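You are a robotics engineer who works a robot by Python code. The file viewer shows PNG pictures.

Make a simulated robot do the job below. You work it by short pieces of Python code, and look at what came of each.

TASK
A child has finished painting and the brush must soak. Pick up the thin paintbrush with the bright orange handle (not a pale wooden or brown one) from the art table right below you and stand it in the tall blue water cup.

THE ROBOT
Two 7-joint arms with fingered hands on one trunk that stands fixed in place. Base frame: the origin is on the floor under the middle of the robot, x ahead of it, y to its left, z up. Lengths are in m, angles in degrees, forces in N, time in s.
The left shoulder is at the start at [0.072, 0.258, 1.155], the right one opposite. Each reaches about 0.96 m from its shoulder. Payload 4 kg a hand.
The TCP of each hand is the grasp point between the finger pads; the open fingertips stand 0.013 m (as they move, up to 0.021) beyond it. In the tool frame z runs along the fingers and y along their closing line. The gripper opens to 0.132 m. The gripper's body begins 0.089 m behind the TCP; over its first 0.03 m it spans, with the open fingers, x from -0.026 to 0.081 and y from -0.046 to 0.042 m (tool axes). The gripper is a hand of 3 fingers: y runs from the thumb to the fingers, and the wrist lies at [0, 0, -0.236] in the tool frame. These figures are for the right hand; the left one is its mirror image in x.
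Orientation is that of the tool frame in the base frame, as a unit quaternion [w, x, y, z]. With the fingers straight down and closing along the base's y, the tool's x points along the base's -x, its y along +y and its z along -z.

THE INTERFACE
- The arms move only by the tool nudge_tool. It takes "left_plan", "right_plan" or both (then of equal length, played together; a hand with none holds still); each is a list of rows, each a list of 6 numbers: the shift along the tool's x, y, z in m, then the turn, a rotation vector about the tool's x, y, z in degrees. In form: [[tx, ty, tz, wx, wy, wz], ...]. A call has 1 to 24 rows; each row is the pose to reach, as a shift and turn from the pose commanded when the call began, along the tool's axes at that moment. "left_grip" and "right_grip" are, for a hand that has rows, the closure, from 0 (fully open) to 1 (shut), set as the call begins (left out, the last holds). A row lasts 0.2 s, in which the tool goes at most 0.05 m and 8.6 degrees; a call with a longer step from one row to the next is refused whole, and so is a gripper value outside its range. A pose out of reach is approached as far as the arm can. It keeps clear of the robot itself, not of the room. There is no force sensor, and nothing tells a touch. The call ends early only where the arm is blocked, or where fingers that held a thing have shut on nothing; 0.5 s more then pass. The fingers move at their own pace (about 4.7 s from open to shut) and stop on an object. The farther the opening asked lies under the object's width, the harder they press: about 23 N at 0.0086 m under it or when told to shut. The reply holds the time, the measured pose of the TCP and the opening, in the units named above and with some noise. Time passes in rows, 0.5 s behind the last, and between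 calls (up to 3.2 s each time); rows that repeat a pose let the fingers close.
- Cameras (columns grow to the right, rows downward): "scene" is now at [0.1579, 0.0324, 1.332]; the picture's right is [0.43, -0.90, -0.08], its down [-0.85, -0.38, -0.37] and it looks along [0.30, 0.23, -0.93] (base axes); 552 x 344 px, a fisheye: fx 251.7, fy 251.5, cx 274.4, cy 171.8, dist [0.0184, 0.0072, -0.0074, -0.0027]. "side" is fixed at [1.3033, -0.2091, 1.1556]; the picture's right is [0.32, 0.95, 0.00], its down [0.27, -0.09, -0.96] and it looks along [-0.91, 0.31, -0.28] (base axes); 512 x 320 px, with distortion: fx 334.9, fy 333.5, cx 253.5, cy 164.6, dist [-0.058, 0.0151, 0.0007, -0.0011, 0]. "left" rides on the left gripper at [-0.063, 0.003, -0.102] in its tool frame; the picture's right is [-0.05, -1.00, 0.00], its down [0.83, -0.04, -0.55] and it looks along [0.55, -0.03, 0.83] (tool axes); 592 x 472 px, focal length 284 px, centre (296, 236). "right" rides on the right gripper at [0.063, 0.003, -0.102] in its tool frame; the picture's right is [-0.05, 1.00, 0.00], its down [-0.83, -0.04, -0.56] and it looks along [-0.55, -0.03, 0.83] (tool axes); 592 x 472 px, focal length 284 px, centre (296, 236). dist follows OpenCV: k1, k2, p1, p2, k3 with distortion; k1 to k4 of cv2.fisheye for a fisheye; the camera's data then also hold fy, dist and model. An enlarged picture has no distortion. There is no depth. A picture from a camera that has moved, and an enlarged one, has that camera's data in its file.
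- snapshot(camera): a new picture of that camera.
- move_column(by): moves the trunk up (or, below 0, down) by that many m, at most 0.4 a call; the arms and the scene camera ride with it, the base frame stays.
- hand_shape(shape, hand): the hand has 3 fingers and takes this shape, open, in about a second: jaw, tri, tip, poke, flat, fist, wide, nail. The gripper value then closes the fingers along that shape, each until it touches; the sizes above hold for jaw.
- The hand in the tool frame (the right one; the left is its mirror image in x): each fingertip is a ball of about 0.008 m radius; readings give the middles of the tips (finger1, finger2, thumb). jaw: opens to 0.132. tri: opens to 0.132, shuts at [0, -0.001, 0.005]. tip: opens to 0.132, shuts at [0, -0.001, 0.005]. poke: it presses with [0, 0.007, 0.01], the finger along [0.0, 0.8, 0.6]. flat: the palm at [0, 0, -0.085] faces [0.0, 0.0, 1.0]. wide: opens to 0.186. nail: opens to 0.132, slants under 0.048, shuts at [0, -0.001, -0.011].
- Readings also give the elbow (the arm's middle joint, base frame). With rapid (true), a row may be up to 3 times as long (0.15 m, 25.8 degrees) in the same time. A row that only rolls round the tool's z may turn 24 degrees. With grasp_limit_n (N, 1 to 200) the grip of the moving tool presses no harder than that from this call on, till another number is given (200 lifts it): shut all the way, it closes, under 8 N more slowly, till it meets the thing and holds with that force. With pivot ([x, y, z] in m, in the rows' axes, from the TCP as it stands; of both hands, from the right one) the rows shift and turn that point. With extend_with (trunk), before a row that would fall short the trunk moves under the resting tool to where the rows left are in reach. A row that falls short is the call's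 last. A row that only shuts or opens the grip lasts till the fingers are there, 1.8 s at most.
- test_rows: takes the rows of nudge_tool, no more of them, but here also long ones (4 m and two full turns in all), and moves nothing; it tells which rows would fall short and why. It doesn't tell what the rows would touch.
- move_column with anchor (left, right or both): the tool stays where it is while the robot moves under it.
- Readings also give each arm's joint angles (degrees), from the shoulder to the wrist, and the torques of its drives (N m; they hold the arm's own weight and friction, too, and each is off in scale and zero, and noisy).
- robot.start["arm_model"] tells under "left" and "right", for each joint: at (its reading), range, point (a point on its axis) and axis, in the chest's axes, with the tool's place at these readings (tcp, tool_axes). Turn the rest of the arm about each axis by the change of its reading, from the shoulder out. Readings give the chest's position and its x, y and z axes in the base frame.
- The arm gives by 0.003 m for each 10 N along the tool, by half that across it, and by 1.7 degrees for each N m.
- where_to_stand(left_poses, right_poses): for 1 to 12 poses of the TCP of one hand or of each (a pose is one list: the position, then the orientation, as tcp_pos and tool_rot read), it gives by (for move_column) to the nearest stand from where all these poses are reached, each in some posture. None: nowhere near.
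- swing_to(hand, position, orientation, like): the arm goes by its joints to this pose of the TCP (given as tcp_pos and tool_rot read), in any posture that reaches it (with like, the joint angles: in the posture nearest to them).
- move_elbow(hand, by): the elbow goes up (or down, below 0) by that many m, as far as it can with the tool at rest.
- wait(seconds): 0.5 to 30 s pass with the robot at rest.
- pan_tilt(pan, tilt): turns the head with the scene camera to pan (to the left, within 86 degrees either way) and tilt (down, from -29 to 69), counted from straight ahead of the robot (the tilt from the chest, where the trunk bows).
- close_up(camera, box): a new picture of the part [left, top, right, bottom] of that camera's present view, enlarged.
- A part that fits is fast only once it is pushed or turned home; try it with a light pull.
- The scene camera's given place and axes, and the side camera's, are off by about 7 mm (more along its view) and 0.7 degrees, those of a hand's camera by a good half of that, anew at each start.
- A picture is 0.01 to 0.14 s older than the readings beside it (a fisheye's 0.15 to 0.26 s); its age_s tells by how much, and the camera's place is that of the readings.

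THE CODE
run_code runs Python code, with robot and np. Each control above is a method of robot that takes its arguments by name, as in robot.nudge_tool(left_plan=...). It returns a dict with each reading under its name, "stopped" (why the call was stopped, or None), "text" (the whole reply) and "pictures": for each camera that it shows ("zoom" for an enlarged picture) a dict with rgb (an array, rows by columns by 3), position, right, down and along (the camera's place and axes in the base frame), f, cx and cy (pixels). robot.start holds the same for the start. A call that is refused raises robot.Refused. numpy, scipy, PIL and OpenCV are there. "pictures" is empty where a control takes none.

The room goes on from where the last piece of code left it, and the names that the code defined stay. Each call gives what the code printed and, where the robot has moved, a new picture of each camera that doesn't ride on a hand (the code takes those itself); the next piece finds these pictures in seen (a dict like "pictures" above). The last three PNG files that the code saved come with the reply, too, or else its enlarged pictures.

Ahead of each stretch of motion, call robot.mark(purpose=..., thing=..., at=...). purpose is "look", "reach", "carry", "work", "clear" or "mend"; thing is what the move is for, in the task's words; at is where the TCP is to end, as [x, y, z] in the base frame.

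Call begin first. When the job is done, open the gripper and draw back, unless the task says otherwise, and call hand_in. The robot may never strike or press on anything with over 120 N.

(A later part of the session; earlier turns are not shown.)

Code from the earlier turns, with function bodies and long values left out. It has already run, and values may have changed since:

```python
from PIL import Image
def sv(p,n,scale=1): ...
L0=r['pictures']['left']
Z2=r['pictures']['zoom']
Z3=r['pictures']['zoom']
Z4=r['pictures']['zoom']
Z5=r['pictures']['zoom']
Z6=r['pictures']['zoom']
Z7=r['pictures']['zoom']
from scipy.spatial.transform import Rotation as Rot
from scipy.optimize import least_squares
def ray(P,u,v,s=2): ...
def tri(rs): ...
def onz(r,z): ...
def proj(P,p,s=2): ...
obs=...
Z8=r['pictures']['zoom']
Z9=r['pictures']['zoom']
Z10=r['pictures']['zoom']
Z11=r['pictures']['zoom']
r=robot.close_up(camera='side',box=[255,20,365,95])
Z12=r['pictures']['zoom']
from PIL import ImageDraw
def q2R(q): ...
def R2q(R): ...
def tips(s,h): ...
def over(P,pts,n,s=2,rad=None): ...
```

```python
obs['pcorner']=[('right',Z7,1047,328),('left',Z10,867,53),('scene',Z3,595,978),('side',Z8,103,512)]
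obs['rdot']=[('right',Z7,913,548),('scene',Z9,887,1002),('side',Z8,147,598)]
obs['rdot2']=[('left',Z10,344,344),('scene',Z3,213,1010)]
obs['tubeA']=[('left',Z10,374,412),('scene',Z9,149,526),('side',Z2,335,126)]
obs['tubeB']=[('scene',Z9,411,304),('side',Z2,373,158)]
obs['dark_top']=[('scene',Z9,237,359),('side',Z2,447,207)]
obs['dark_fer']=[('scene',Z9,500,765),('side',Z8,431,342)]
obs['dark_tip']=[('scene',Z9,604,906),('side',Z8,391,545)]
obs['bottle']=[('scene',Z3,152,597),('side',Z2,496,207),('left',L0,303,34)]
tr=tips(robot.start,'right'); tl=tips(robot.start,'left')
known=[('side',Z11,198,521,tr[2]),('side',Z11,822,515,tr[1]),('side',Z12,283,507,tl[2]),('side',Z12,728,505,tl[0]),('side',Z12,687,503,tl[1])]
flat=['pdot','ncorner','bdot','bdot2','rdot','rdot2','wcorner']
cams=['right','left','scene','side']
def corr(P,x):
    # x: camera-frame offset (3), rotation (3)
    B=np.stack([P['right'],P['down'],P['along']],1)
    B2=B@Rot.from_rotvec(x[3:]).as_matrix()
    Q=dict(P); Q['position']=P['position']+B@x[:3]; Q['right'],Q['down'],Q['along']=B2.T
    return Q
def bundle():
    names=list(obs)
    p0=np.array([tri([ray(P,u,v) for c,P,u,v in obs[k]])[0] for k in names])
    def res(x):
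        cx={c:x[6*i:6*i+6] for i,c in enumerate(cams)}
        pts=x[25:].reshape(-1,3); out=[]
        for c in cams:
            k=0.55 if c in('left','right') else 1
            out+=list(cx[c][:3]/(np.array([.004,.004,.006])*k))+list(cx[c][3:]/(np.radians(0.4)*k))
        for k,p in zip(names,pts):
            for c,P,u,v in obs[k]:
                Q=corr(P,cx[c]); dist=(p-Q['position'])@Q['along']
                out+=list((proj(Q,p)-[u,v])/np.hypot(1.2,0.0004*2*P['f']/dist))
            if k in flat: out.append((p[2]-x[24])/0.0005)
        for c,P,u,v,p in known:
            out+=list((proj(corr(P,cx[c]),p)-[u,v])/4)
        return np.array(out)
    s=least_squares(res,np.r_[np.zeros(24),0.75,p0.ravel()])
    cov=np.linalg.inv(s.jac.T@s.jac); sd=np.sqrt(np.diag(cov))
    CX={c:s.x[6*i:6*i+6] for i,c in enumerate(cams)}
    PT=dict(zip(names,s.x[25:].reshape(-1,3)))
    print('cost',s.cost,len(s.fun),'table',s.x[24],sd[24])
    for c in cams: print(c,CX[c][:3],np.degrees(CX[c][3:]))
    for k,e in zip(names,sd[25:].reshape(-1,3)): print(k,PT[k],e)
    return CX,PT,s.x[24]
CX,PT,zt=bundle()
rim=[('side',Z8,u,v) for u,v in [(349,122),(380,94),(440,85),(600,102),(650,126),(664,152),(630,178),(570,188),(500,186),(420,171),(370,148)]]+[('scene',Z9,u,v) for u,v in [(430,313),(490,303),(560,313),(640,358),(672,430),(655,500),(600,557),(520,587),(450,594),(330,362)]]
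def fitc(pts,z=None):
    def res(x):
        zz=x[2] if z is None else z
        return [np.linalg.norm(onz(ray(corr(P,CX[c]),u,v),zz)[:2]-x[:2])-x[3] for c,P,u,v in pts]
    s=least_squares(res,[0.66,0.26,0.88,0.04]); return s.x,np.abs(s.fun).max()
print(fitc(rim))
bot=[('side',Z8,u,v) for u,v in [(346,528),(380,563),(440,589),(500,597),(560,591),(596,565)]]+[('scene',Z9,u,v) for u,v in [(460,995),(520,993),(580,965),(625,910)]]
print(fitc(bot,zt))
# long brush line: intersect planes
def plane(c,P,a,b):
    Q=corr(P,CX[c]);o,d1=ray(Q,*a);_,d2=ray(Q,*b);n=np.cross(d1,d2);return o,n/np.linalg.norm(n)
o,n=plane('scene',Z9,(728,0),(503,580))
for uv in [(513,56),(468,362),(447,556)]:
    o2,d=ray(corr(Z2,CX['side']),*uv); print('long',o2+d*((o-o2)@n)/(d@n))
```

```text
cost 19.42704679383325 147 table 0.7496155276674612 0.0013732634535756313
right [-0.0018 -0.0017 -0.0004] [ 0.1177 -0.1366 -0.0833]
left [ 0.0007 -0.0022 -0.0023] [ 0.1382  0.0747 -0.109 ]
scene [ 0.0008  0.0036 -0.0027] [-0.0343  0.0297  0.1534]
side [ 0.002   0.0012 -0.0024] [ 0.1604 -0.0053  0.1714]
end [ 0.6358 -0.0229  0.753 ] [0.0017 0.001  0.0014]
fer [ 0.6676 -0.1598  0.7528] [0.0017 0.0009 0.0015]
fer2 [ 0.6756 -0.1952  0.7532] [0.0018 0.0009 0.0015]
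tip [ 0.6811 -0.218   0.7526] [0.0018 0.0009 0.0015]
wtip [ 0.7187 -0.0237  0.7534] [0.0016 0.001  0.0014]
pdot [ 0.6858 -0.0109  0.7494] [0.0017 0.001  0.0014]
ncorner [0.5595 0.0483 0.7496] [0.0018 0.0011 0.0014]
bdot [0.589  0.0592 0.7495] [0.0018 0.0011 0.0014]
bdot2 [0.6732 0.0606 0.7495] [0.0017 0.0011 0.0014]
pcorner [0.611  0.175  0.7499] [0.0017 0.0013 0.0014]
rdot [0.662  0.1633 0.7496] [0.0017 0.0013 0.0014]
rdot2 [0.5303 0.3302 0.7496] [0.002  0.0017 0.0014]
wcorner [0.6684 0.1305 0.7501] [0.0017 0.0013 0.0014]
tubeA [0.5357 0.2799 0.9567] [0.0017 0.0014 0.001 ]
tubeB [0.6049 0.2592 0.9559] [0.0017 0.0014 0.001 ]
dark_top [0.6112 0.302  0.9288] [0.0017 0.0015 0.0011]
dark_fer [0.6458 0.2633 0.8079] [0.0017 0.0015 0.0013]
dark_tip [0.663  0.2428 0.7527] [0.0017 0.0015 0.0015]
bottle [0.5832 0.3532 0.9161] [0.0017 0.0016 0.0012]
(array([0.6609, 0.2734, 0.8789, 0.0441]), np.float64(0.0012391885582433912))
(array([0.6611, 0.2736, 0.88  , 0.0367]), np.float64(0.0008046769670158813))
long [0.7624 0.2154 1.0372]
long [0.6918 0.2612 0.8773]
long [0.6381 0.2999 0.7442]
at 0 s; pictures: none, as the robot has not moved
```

```python
from scipy.spatial.transform import Slerp
ax=PT['end']-PT['tip']; ax[2]=0; Lb=np.linalg.norm(ax); ax/=Lb
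G=PT['end']-ax*0.052
def frame(x,z):
    z=np.array(z,float);z/=np.linalg.norm(z);x=np.array(x,float);x-=z*(x@z);x/=np.linalg.norm(x)
    return Rot.from_matrix(np.stack([x,np.cross(z,x),z],1))
Rg=frame(ax,[0,0,-1])
cmd=[np.array(robot.start['right_tcp_pos']),q2R(robot.start['right_tool_rot'])]
def rows(poses):
    p0,R0_=cmd
    return [[float(a) for a in np.r_[R0_.inv().apply(p-p0),(R0_.inv()*R).as_rotvec(degrees=True)]] for p,R in poses]
print(Lb,ax,G)
for yaw in (0,10,20):
    Rc=frame([0,0,1],[np.sin(np.radians(yaw)),np.cos(np.radians(yaw)),0])
    poses=[(np.r_[G[:2],0.79],Rg),(np.r_[G[:2],0.748],Rg),(np.r_[G[:2],0.82],Rg),(np.array([0.64,0.12,1.05]),Rc),(np.array([0.666,0.27,1.05]),Rc),(np.array([0.666,0.27,0.91]),Rc)]
    print(yaw,robot.test_rows(right_plan=rows(poses))['text'])
    print(robot.where_to_stand(right_poses=[[float(a) for a in p]+R2q(R) for p,R in poses])['text'])
# handle width profile
im=Z4['rgb'].astype(float)
from scipy.ndimage import map_coordinates
Q=corr(Z4,CX['right']); nrm=np.cross([0,0,-1],ax)
for s in (0.005,0.02,0.03,0.04,0.05,0.06,0.07,0.08,0.1,0.12):
    ts=np.linspace(-.007,.007,281); uv=np.array([proj(Q,PT['end']-ax*s+nrm*t,1) for t in ts])
    c=np.stack([map_coordinates(im[...,k],[uv[:,1]-.5,uv[:,0]-.5],order=1) for k in range(3)],1)
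    m=c[:,1]/c[:,0]<0.68
    print(s,ts[m].min().round(4),ts[m].max().round(4),(ts[m].max()-ts[m].min()).round(4))
```

```text
0.20027834392790142 [-0.2261  0.9741  0.    ] [ 0.6475 -0.0735  0.753 ]
0 every row is in reach
right fingertips at the last pose, as now bent (base frame): [[0.739, 0.274, 0.924], [0.739, 0.274, 0.9], [0.59, 0.273, 0.912]]
by: -0.1
10 every row is in reach
right fingertips at the last pose, as now bent (base frame): [[0.739, 0.261, 0.924], [0.739, 0.261, 0.9], [0.592, 0.286, 0.912]]
by: -0.1
20 every row is in reach
right fingertips at the last pose, as now bent (base frame): [[0.737, 0.249, 0.924], [0.737, 0.249, 0.9], [0.596, 0.299, 0.912]]
by: -0.1
0.005 -0.0015 0.0015 0.003
0.02 -0.0022 0.0023 0.0045
0.03 -0.0025 0.0026 0.0051
0.04 -0.0028 0.0029 0.0057
0.05 -0.0032 0.0032 0.0063
0.06 -0.0034 0.0035 0.0069
0.07 -0.0036 0.0036 0.0072
0.08 -0.0038 0.0037 0.0075
0.1 -0.004 0.004 0.008
0.12 -0.0042 0.0042 0.0083
at 0 s; pictures: scene, side
```

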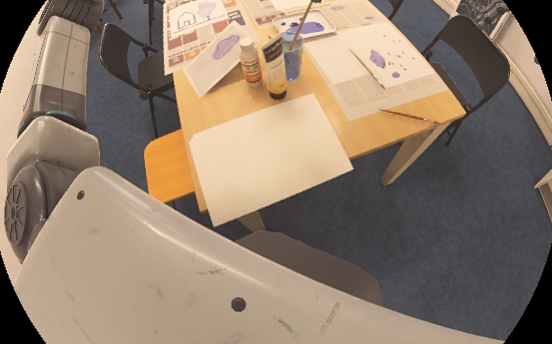

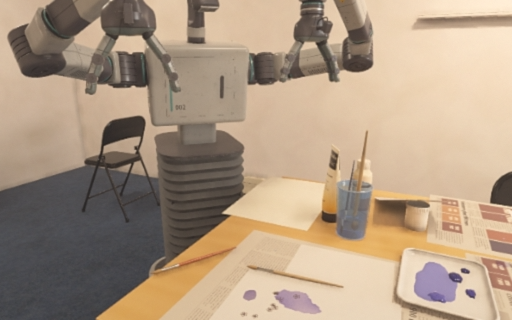

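```python
def go(poses,grip=None,**kw):
    global cmd,last
    a=dict(right_plan=rows(poses),**kw)
    if grip is not None: a['right_grip']=grip
    r=robot.nudge_tool(**a); last=r
    cmd=[np.array(poses[-1][0]),poses[-1][1]]
    print('stopped',r['stopped'],'t',r['time'])
    for k in r:
        if k.startswith('right_') or k in('left_tcp_pos','chest position'): print(k,r[k])
    print('err',np.array(r['right_tcp_pos'])-cmd[0],(cmd[1].inv()*q2R(r['right_tool_rot'])).as_rotvec(degrees=True))
    return r
def ease(t): return t*t*(3-2*t)
def bez(P,t):
    P=[np.array(p,float) for p in P]
    while len(P)>1: P=[a*(1-t)+b*t for a,b in zip(P,P[1:])]
    return P[0]
def slerp(a,b,t): return a*Rot.from_rotvec((a.inv()*b).as_rotvec()*t)
pre=np.r_[G[:2],0.785]
robot.mark(purpose='reach',thing='thin paintbrush with the bright orange handle',at=[float(G[0]),float(G[1]),0.75])
r=robot.hand_shape(shape='nail',hand='right'); print(r['text'])
N=19; p0,Ra=cmd
poses=[(bez([p0,p0+(pre-p0)*[0.5,0.5,0.25],pre+[0,0,0.13],pre],ease(i/N)),slerp(Ra,Rg,ease(min(1,i/(N-2))))) for i in range(1,N+1)]
r=go(poses,grip=0.865)
R1=robot.snapshot(camera='right')['pictures']['right']; sv(R1,'r.png',2)
Z13=robot.close_up(camera='side',box=[160,205,270,280])['pictures']['zoom']; sv(Z13,'a.png',2)
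Z14=robot.close_up(camera='right',box=[196,130,396,290])['pictures']['zoom']; sv(Z14,'b.png',2)
```

```text
time: 0.9
left_tcp_pos: [0.5029, 0.2215, 1.1334]
left_tool_rot: [-0.001, 0.0, 1.0, -0.001]
left_opening: 0.1319
left_shape: jaw
left_fingertips: [[-0.0118, 0.0745, 0.0052], [0.0118, 0.0731, 0.0056], [-0.0003, -0.0746, 0.0037]]
left_joint angles: [111.0, 49.9, -71.4, 96.4, -79.6, 115.2, -40.0]
left_joint torques: [18.28, -1.35, 9.44, -1.59, 0.86, 0.15, 0.02]
left_elbow: [0.3086, 0.5007, 1.209]
right_tcp_pos: [0.6426, -0.2125, 1.1261]
right_tool_rot: [-0.001, -0.001, 1.0, -0.001]
right_opening: 0.132
right_shape: nail
right_fingertips: [[0.0118, 0.074, 0.0053], [-0.0121, 0.0741, 0.0049], [0.0001, -0.0752, 0.0041]]
right_joint angles: [108.1, 34.8, -69.0, 86.8, 95.0, -115.4, -35.9]
right_joint torques: [23.32, -2.87, 10.22, -0.3, -0.69, -0.12, -0.11]
right_elbow: [0.3626, -0.4289, 1.2066]
trunk travel left (down, up): [-0.192, 0.27]
chest position: [0.0392, -0.0001, 1.1612]
chest axes: [[0.9818, -0.0001, -0.1901], [0.0001, 1.0, -0.0003], [0.1901, 0.0003, 0.9818]]
head pan, tilt: [26.1, 58.5]
stopped None t 5.8
left_tcp_pos [0.5029, 0.2217, 1.1337]
right_tcp_pos [0.6477, -0.0741, 0.7867]
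right_tool_rot [0.002, 0.621, 0.784, 0.0]
right_opening 0.0175
right_shape nail
right_fingertips [[0.012, 0.0167, -0.0112], [-0.0123, 0.0166, -0.0106], [0.0006, -0.0172, -0.0119]]
right_joint angles [91.4, 22.5, -96.2, 85.0, 81.6, -79.5, 50.6]
right_joint torques [23.89, -2.91, 11.01, 0.51, -0.77, -0.24, -0.22]
right_elbow [0.398, -0.3581, 1.0926]
chest position [0.0387, 0.0007, 1.1603]
err [ 0.0002 -0.0006  0.0017] [-0.1425 -0.1794 -0.1699]
at 6 s; pictures: scene, side, r.png, a.png, b.png
```

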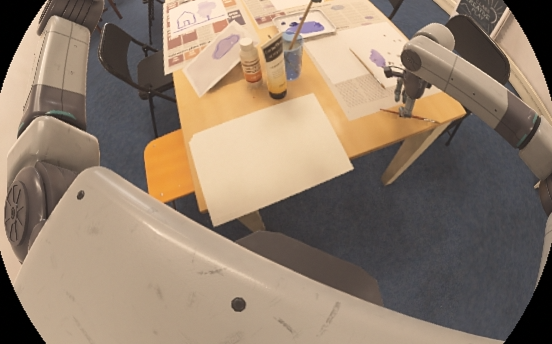

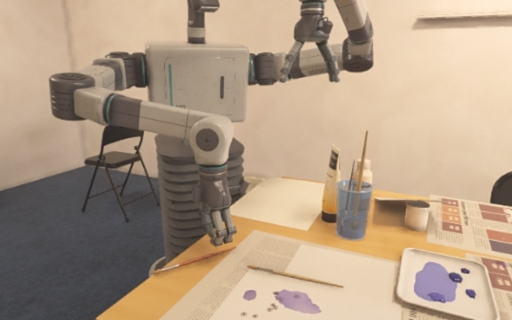

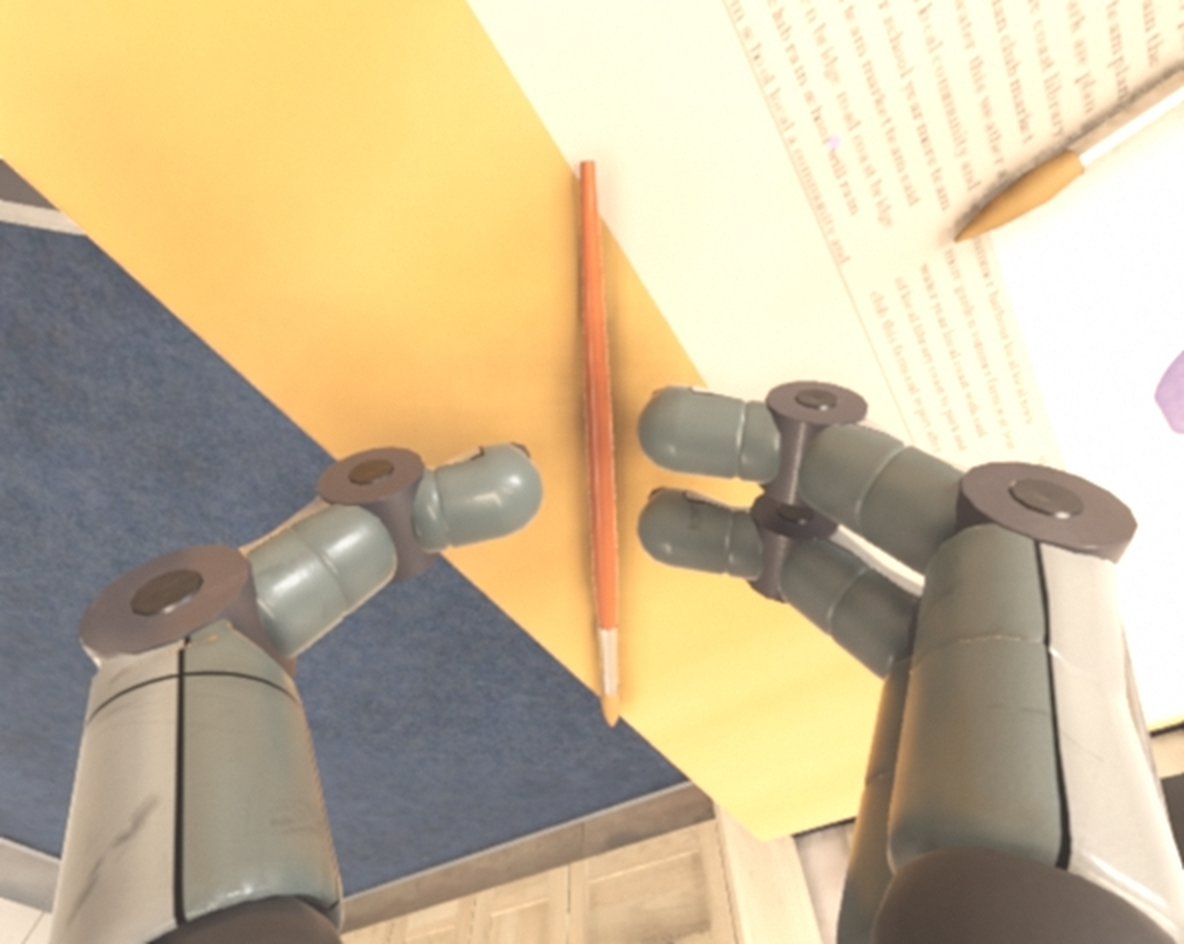

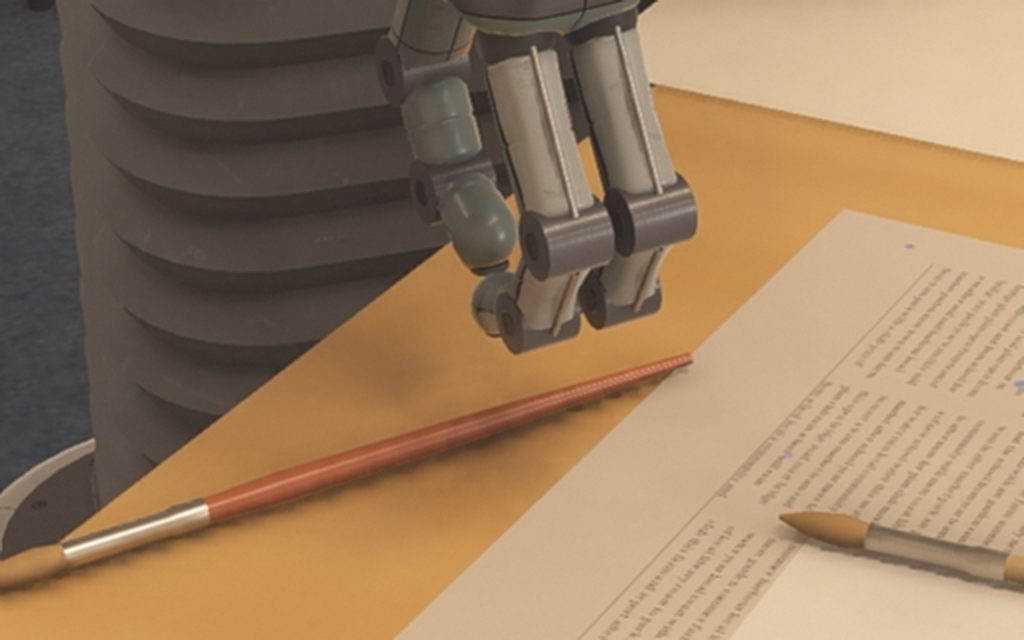

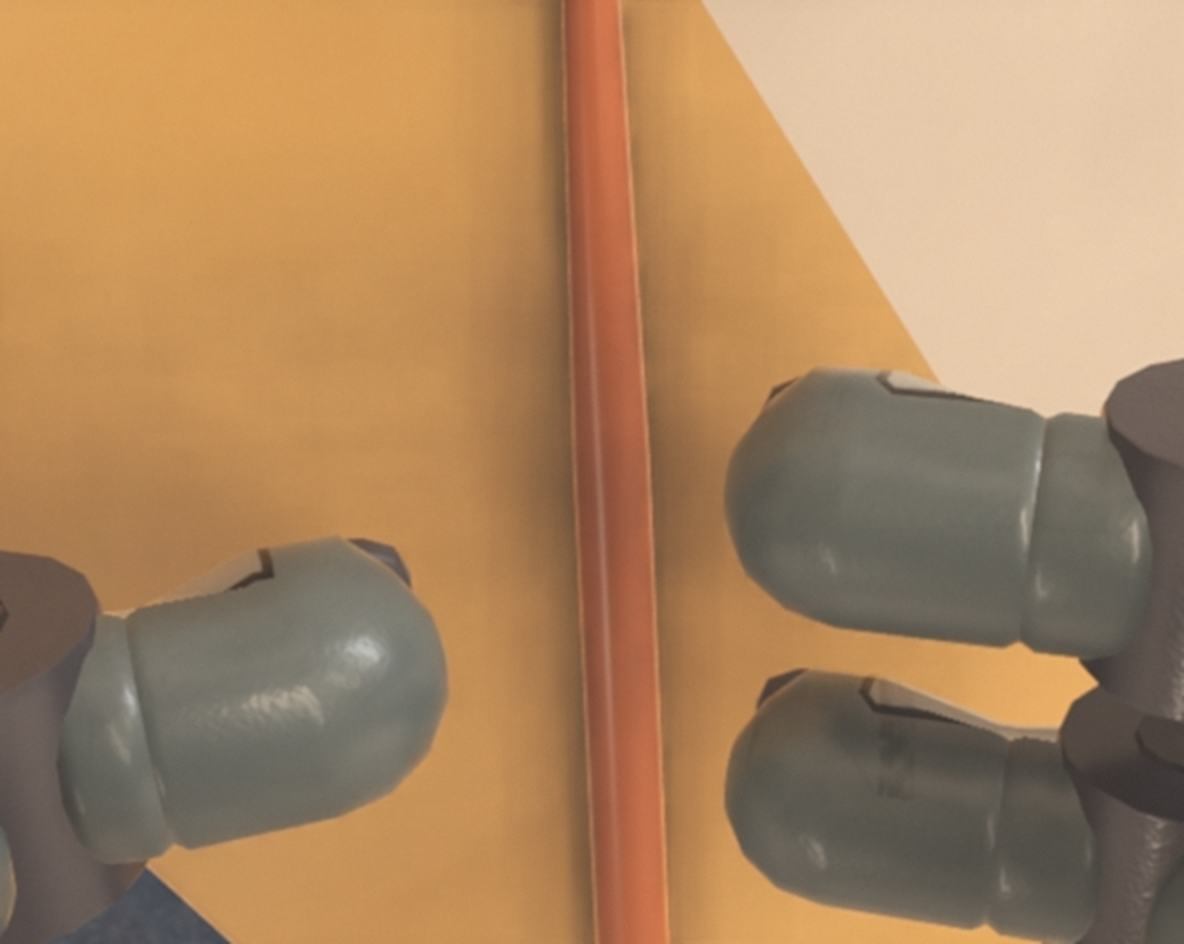

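```python
obs['end'].append(('right',R1,587,162)); obs['fer'].append(('right',R1,608,629)); obs['fer2'].append(('right',R1,611,694)); obs['tip'].append(('right',R1,613,727)); obs['wtip'].append(('right',R1,956,240)); obs['pdot'].append(('right',R1,833,143))
t1=tips(last,'right')
known+= [('right',Z14,850,497,t1[0]),('right',Z14,835,787,t1[1]),('right',Z14,315,678,t1[2])]
for t in t1: print(proj(corr(Z14,CX['right']),t))
known=known[:5]+[('right',R1,679,428,t1[0]),('right',R1,675,527,t1[1]),('right',R1,498,489,t1[2])]
CX,PT,zt=bundle()
Rm=q2R(last['right_tool_rot']); pm=np.array(last['right_tcp_pos'])
for k in('end','fer','tip'): print(k,Rm.inv().apply(PT[k]-pm))
over(corr(Z14,CX['right']),t1,'a.png',rad=0.008)
Z15=robot.close_up(camera='scene',box=[375,75,440,135])['pictures']['zoom']; over(corr(Z15,CX['scene']),t1,'b.png',rad=0.008)
over(corr(Z13,CX['side']),t1,'c.png',rad=0.008)
```

```text
[913.1632 552.0064]
[891.1493 841.1924]
[392.4573 725.5031]
cost 34.945535417532376 165 table 0.7529075479959366 0.0008674992762943625
right [0.0026 0.0019 0.0009] [ 0.3975 -0.3999 -0.2713]
left [ 0.0019 -0.0032 -0.0027] [ 0.1759  0.1528 -0.0769]
scene [ 0.0026  0.0003 -0.0006] [-0.0522  0.0964  0.0982]
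side [0.0001 0.0005 0.002 ] [0.2156 0.1262 0.1984]
end [ 0.6368 -0.023   0.7565] [0.0005 0.0005 0.0009]
fer [ 0.6684 -0.1588  0.7568] [0.0005 0.0005 0.0008]
fer2 [ 0.6765 -0.1939  0.7571] [0.0005 0.0006 0.0008]
tip [ 0.6819 -0.2165  0.7564] [0.0006 0.0006 0.0008]
wtip [ 0.7189 -0.0237  0.7568] [0.0005 0.0005 0.0009]
pdot [ 0.6864 -0.011   0.7528] [0.0005 0.0005 0.0009]
ncorner [0.5611 0.0478 0.7529] [0.0006 0.0006 0.0009]
bdot [0.5903 0.0585 0.7529] [0.0006 0.0006 0.0009]
bdot2 [0.6738 0.0598 0.7528] [0.0006 0.0006 0.0009]
pcorner [0.6122 0.1734 0.753 ] [0.0007 0.0007 0.001 ]
rdot [0.6627 0.1617 0.7528] [0.0007 0.0007 0.0009]
rdot2 [0.5319 0.3275 0.7528] [0.0011 0.001  0.001 ]
wcorner [0.6691 0.1291 0.7533] [0.0007 0.0008 0.001 ]
tubeA [0.5372 0.278  0.9583] [0.001  0.0009 0.0009]
tubeB [0.606  0.2573 0.9575] [0.0011 0.0009 0.0009]
dark_top [0.6122 0.2998 0.9305] [0.0011 0.0009 0.0009]
dark_fer [0.6465 0.2612 0.8106] [0.0009 0.0009 0.001 ]
dark_tip [0.6637 0.2408 0.7558] [0.0009 0.0008 0.001 ]
bottle [0.5843 0.3508 0.9179] [0.001 0.001 0.001]
end [0.0523 0.0011 0.03  ]
fer [-0.0871  0.0007  0.0302]
tip [-0.1463  0.0006  0.0308]
at 6 s; pictures: a.png, b.png, c.png
```

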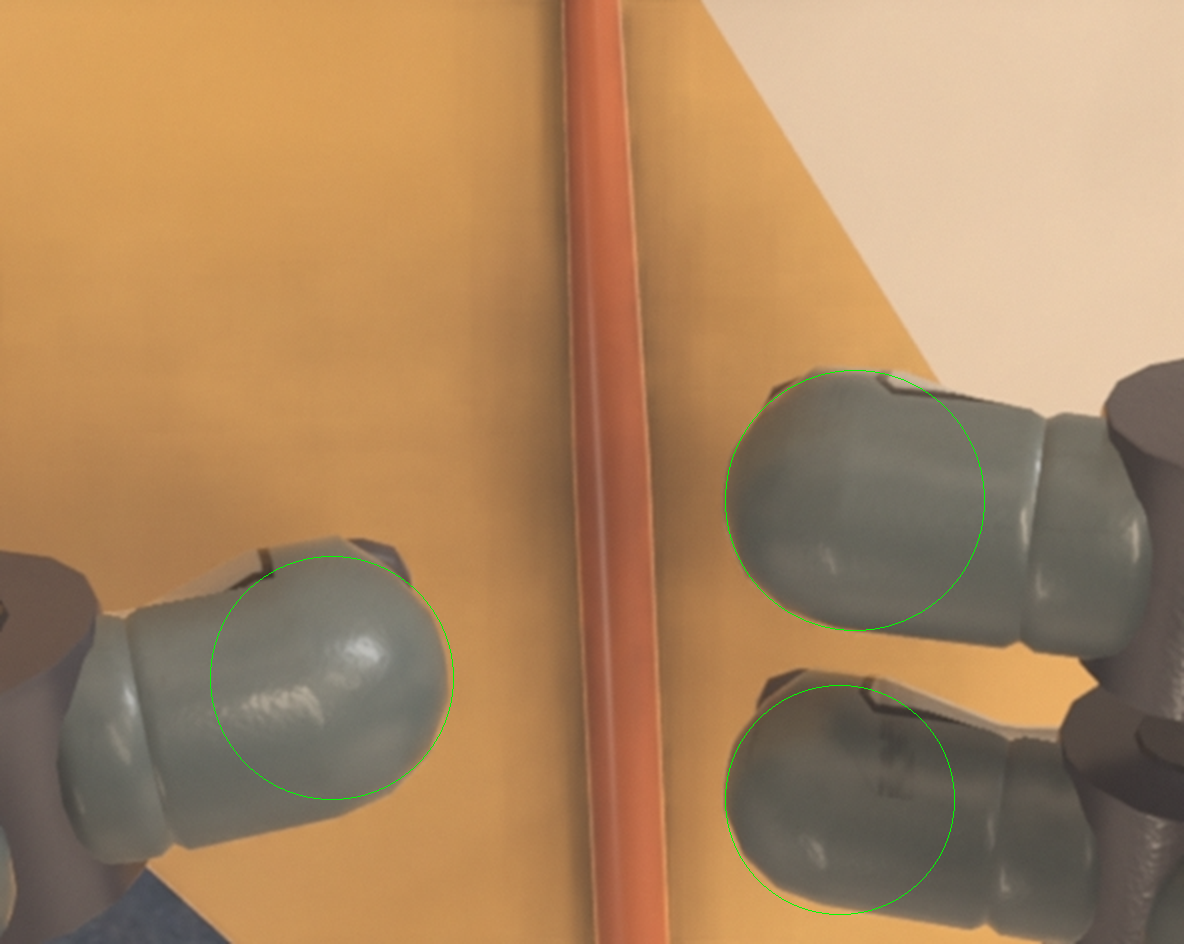

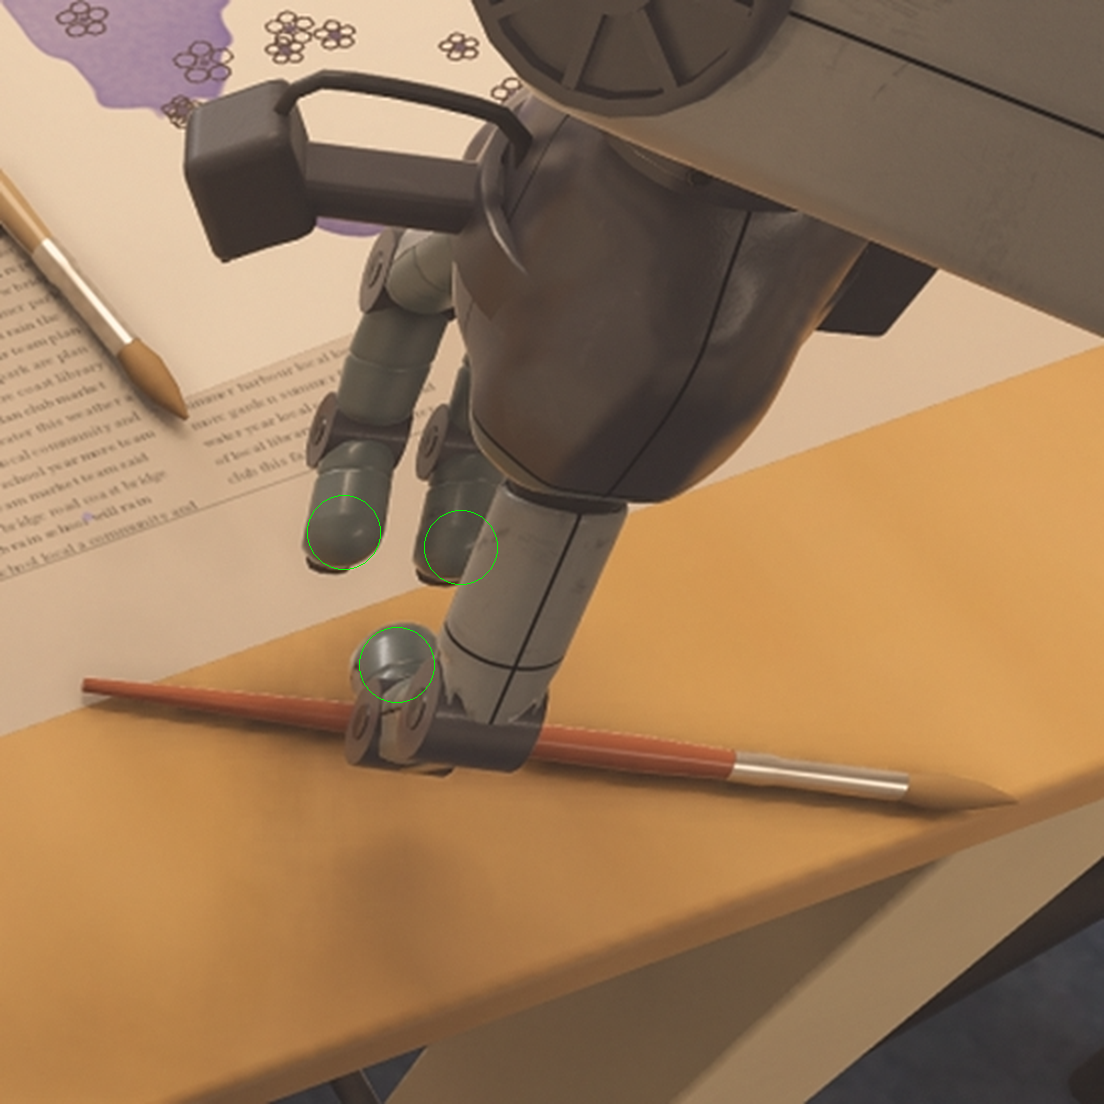

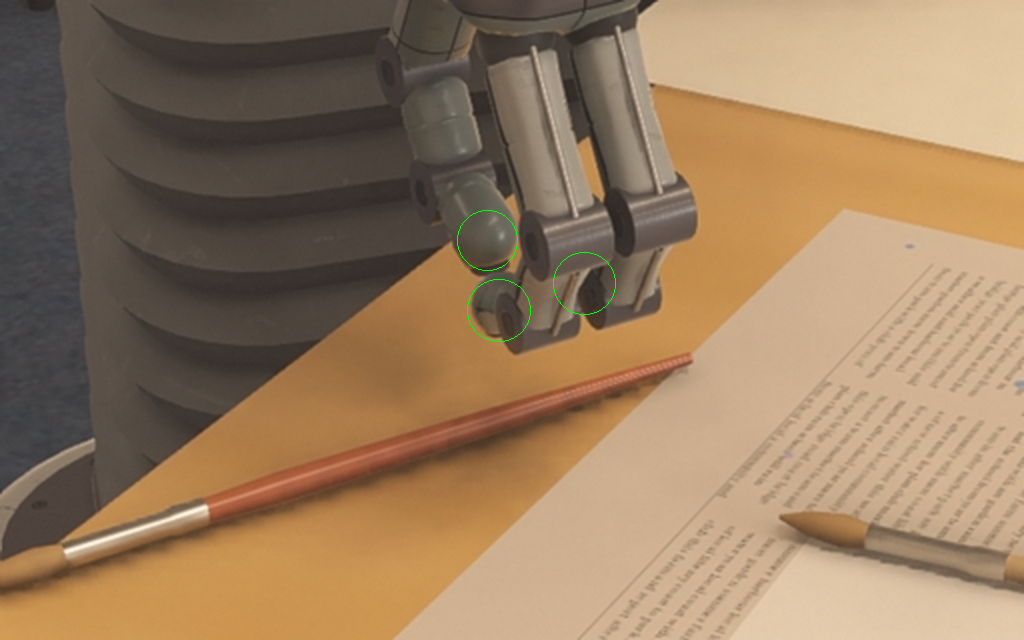

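```python
p0=cmd[0].copy(); tgt=p0+Rg.apply([0.001,0.0012,0]); tgt[2]=0.7485
N=6
r=go([(p0+(tgt-p0)*ease(i/N),Rg) for i in range(1,N+1)])
Z16=robot.close_up(camera='side',box=[178,225,263,278])['pictures']['zoom']; sv(Z16,'a.png',2)
Z17=robot.close_up(camera='right',box=[216,165,376,295])['pictures']['zoom']; sv(Z17,'b.png',2)
```

```text
stopped None t 7.3
left_tcp_pos [0.5027, 0.2217, 1.1336]
right_tcp_pos [0.6477, -0.0721, 0.7497]
right_tool_rot [0.002, 0.621, 0.784, 0.0]
right_opening 0.0175
right_shape nail
right_fingertips [[0.012, 0.0167, -0.0112], [-0.0123, 0.0166, -0.0106], [0.0006, -0.0172, -0.0119]]
right_joint angles [88.2, 20.9, -97.2, 81.8, 79.3, -76.9, 49.6]
right_joint torques [24.24, -2.44, 10.36, 0.49, -0.88, -0.17, -0.07]
right_elbow [0.3914, -0.3502, 1.0761]
chest position [0.0385, 0.0007, 1.1603]
err [-0.0008  0.0002  0.0012] [-0.1425 -0.1794 -0.1699]
at 7 s; pictures: scene, side, a.png, b.png
```

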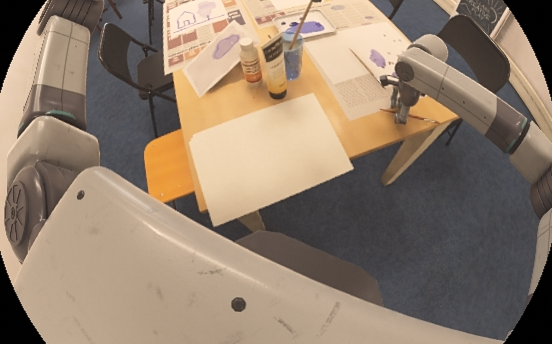

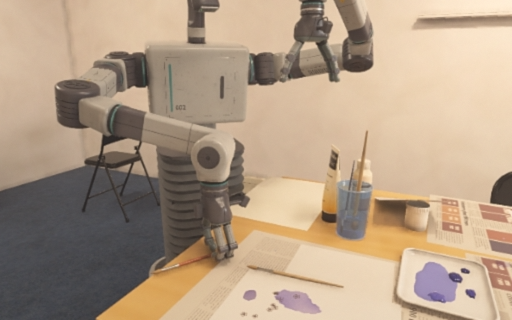

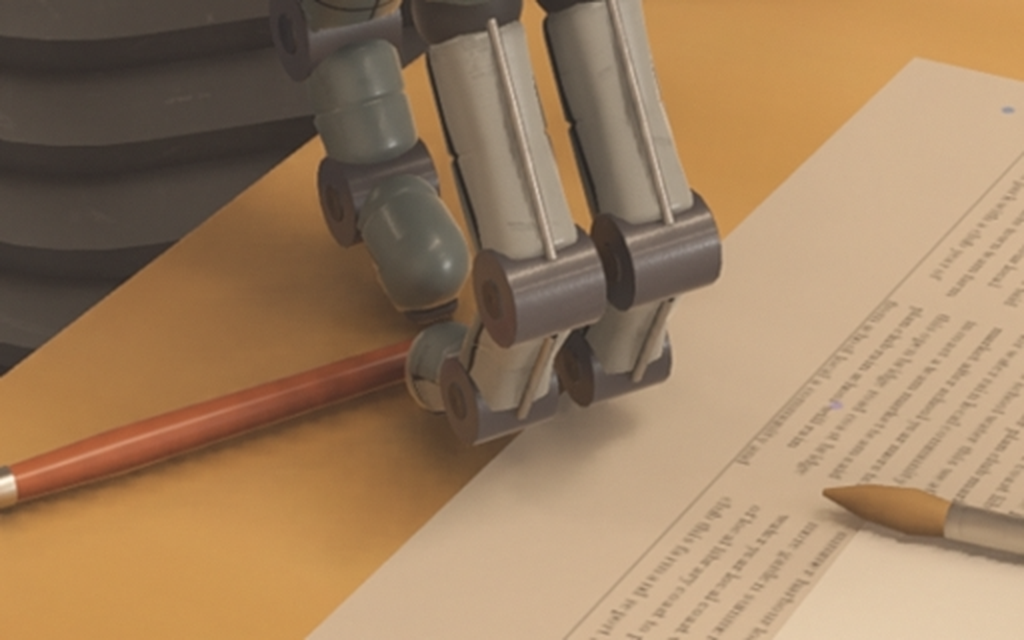

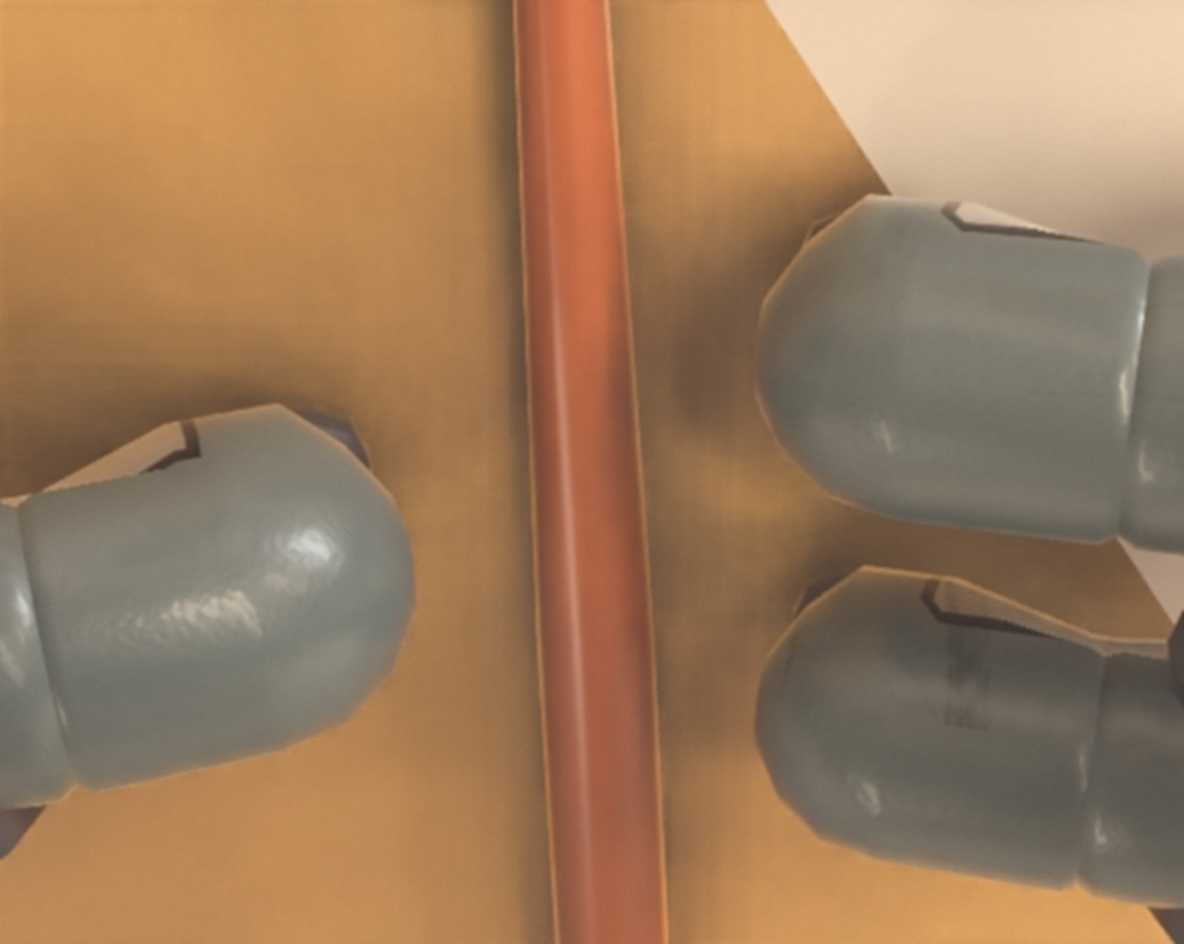

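```python
Z18=robot.close_up(camera='scene',box=[378,92,422,136])['pictures']['zoom']; sv(Z18,'a.png',2)
R2=robot.snapshot(camera='right')['pictures']['right']; sv(R2,'r.png',2)
Z19=robot.close_up(camera='right',box=[230,0,592,260])['pictures']['zoom']; sv(Z19,'b.png',2)
Rm=q2R(last['right_tool_rot']); pm=np.array(last['right_tcp_pos'])
# thumb nail corner on +x side
p,e=tri([ray(corr(Z16,CX['side']),458,315),ray(corr(Z17,CX['right']),352,424)]); print(p,e,Rm.inv().apply(p-pm))
```

```text
[ 0.6357 -0.071   0.7547] [0.0001, 0.0001] [ 0.0038 -0.0114 -0.005 ]
at 7 s; pictures: a.png, r.png, b.png
```

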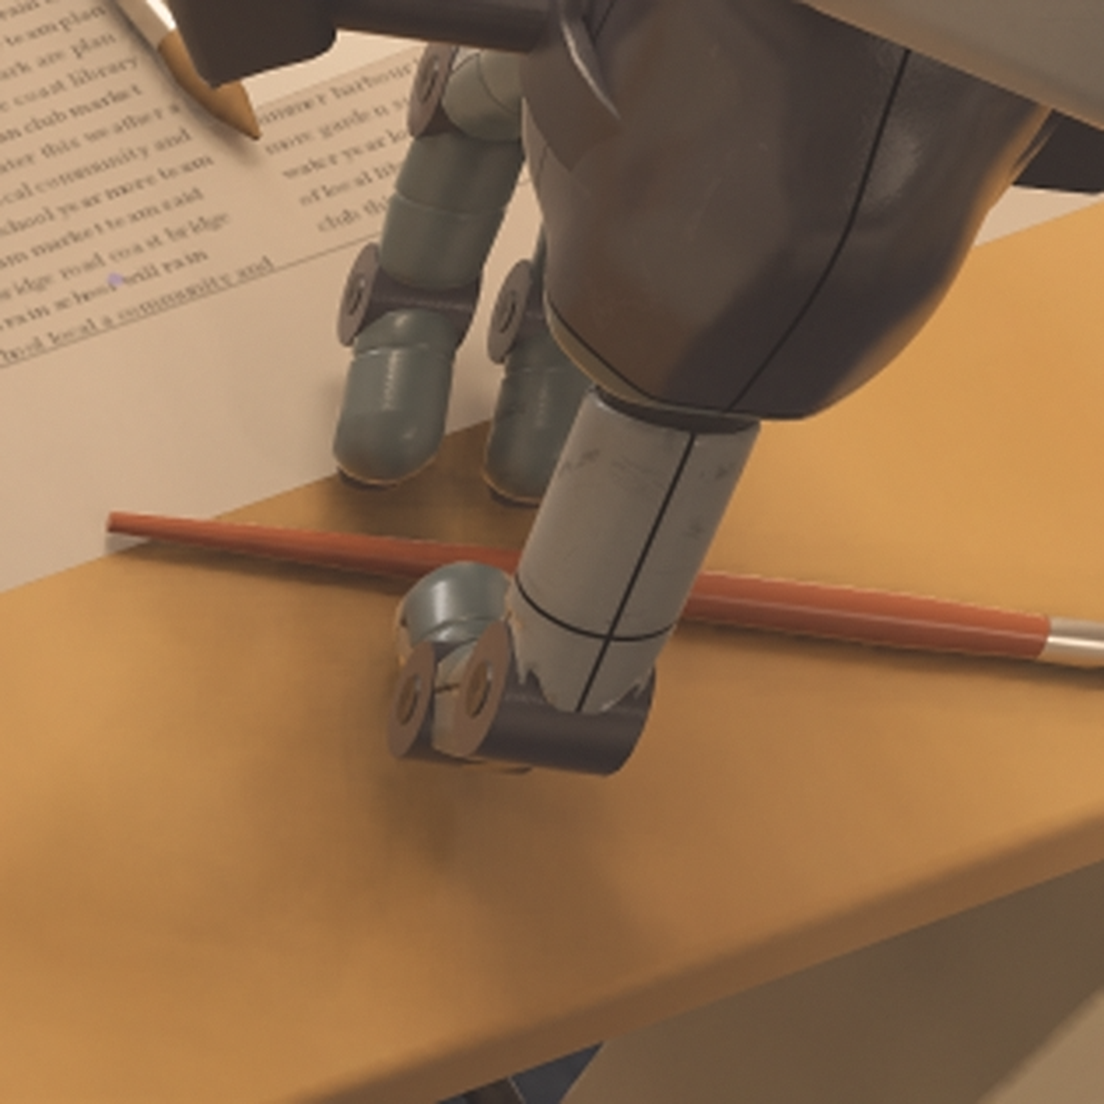

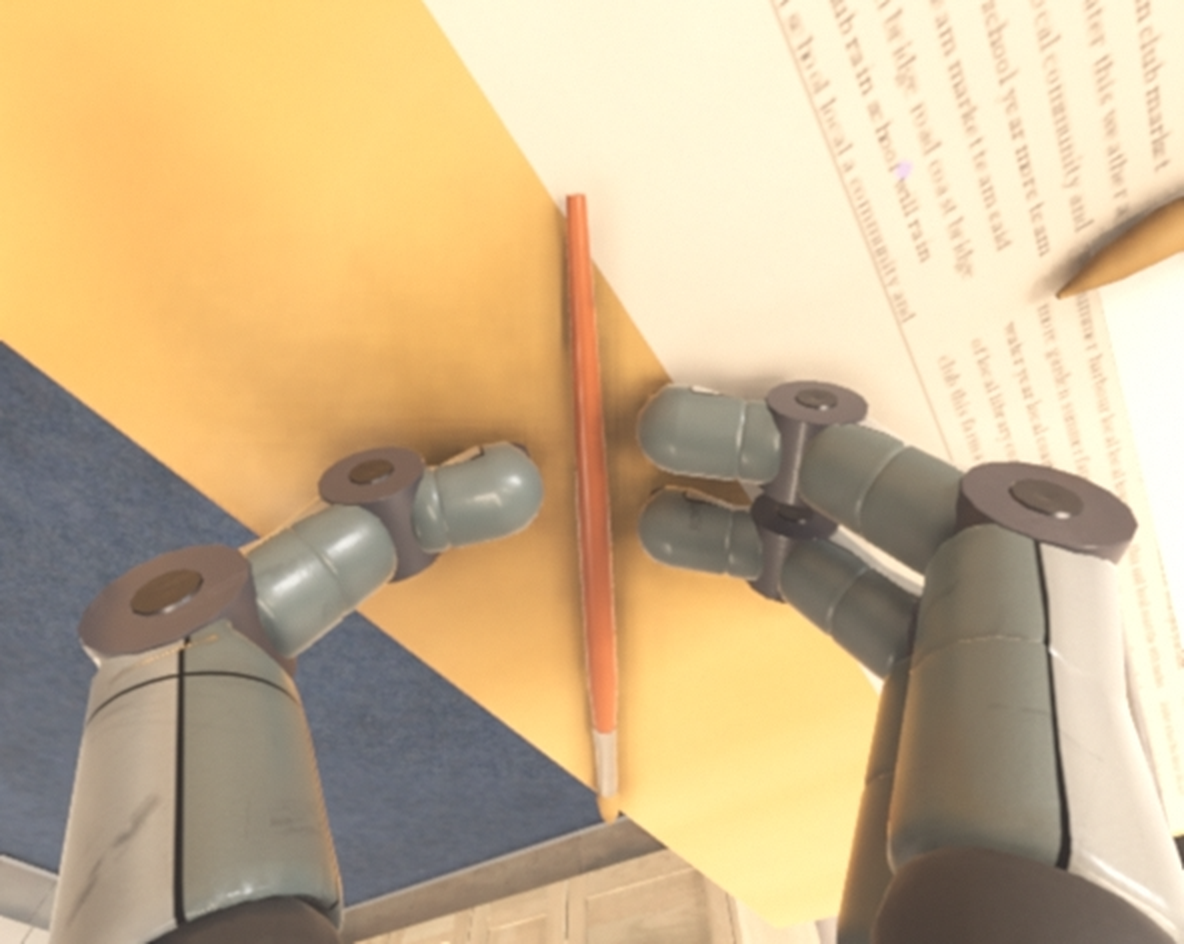

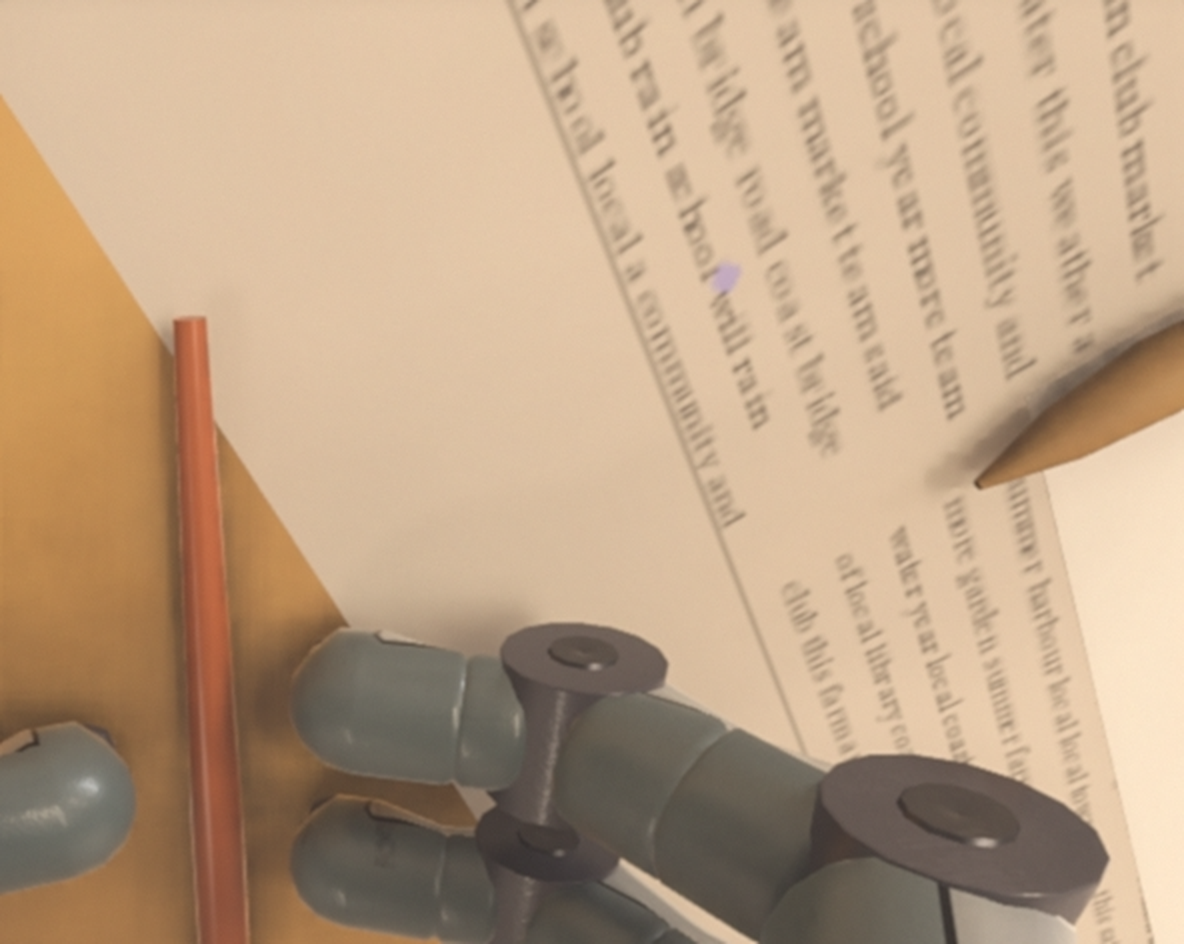

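```python
r=go([(cmd[0]+[0,0,-0.0018],Rg)])
r=go([(cmd[0].copy(),Rg)],grip=1.0,grasp_limit_n=5)
Z16=robot.close_up(camera='side',box=[150,215,260,285])['pictures']['zoom']; sv(Z16,'a.png',2)
Z17=robot.close_up(camera='right',box=[216,165,376,295])['pictures']['zoom']; sv(Z17,'b.png',2)
```

```text
stopped None t 7.9
left_tcp_pos [0.5027, 0.2217, 1.1337]
right_tcp_pos [0.6482, -0.0724, 0.7481]
right_tool_rot [0.002, 0.621, 0.784, 0.0]
right_opening 0.0175
right_shape nail
right_fingertips [[0.012, 0.0167, -0.0112], [-0.0123, 0.0166, -0.0106], [0.0006, -0.0172, -0.0119]]
right_joint angles [88.2, 21.0, -97.2, 81.8, 79.2, -76.8, 49.6]
right_joint torques [23.66, -3.25, 10.48, 0.09, -0.83, -0.1, -0.22]
right_elbow [0.3897, -0.3509, 1.0786]
chest position [0.0385, 0.0006, 1.1604]
err [-0.0003 -0.0001  0.0014] [-0.1425 -0.1794 -0.1699]
stopped None t 9.3
left_tcp_pos [0.5027, 0.2217, 1.1336]
right_tcp_pos [0.6481, -0.0722, 0.7482]
right_tool_rot [0.002, 0.621, 0.784, 0.0]
right_opening 0.001
right_shape nail
right_fingertips [[0.0118, 0.0067, -0.0113], [-0.0124, 0.0079, -0.0109], [0.001, -0.0103, -0.0125]]
right_joint angles [88.2, 20.9, -97.2, 81.8, 79.3, -76.8, 49.6]
right_joint torques [23.78, -2.48, 9.75, 0.9, -0.69, -0.22, -0.06]
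right_elbow [0.3906, -0.3503, 1.0798]
chest position [0.0384, 0.0007, 1.1604]
err [-0.0004  0.0001  0.0015] [-0.1425 -0.1794 -0.1699]
at 9 s; pictures: scene, side, a.png, b.png
```

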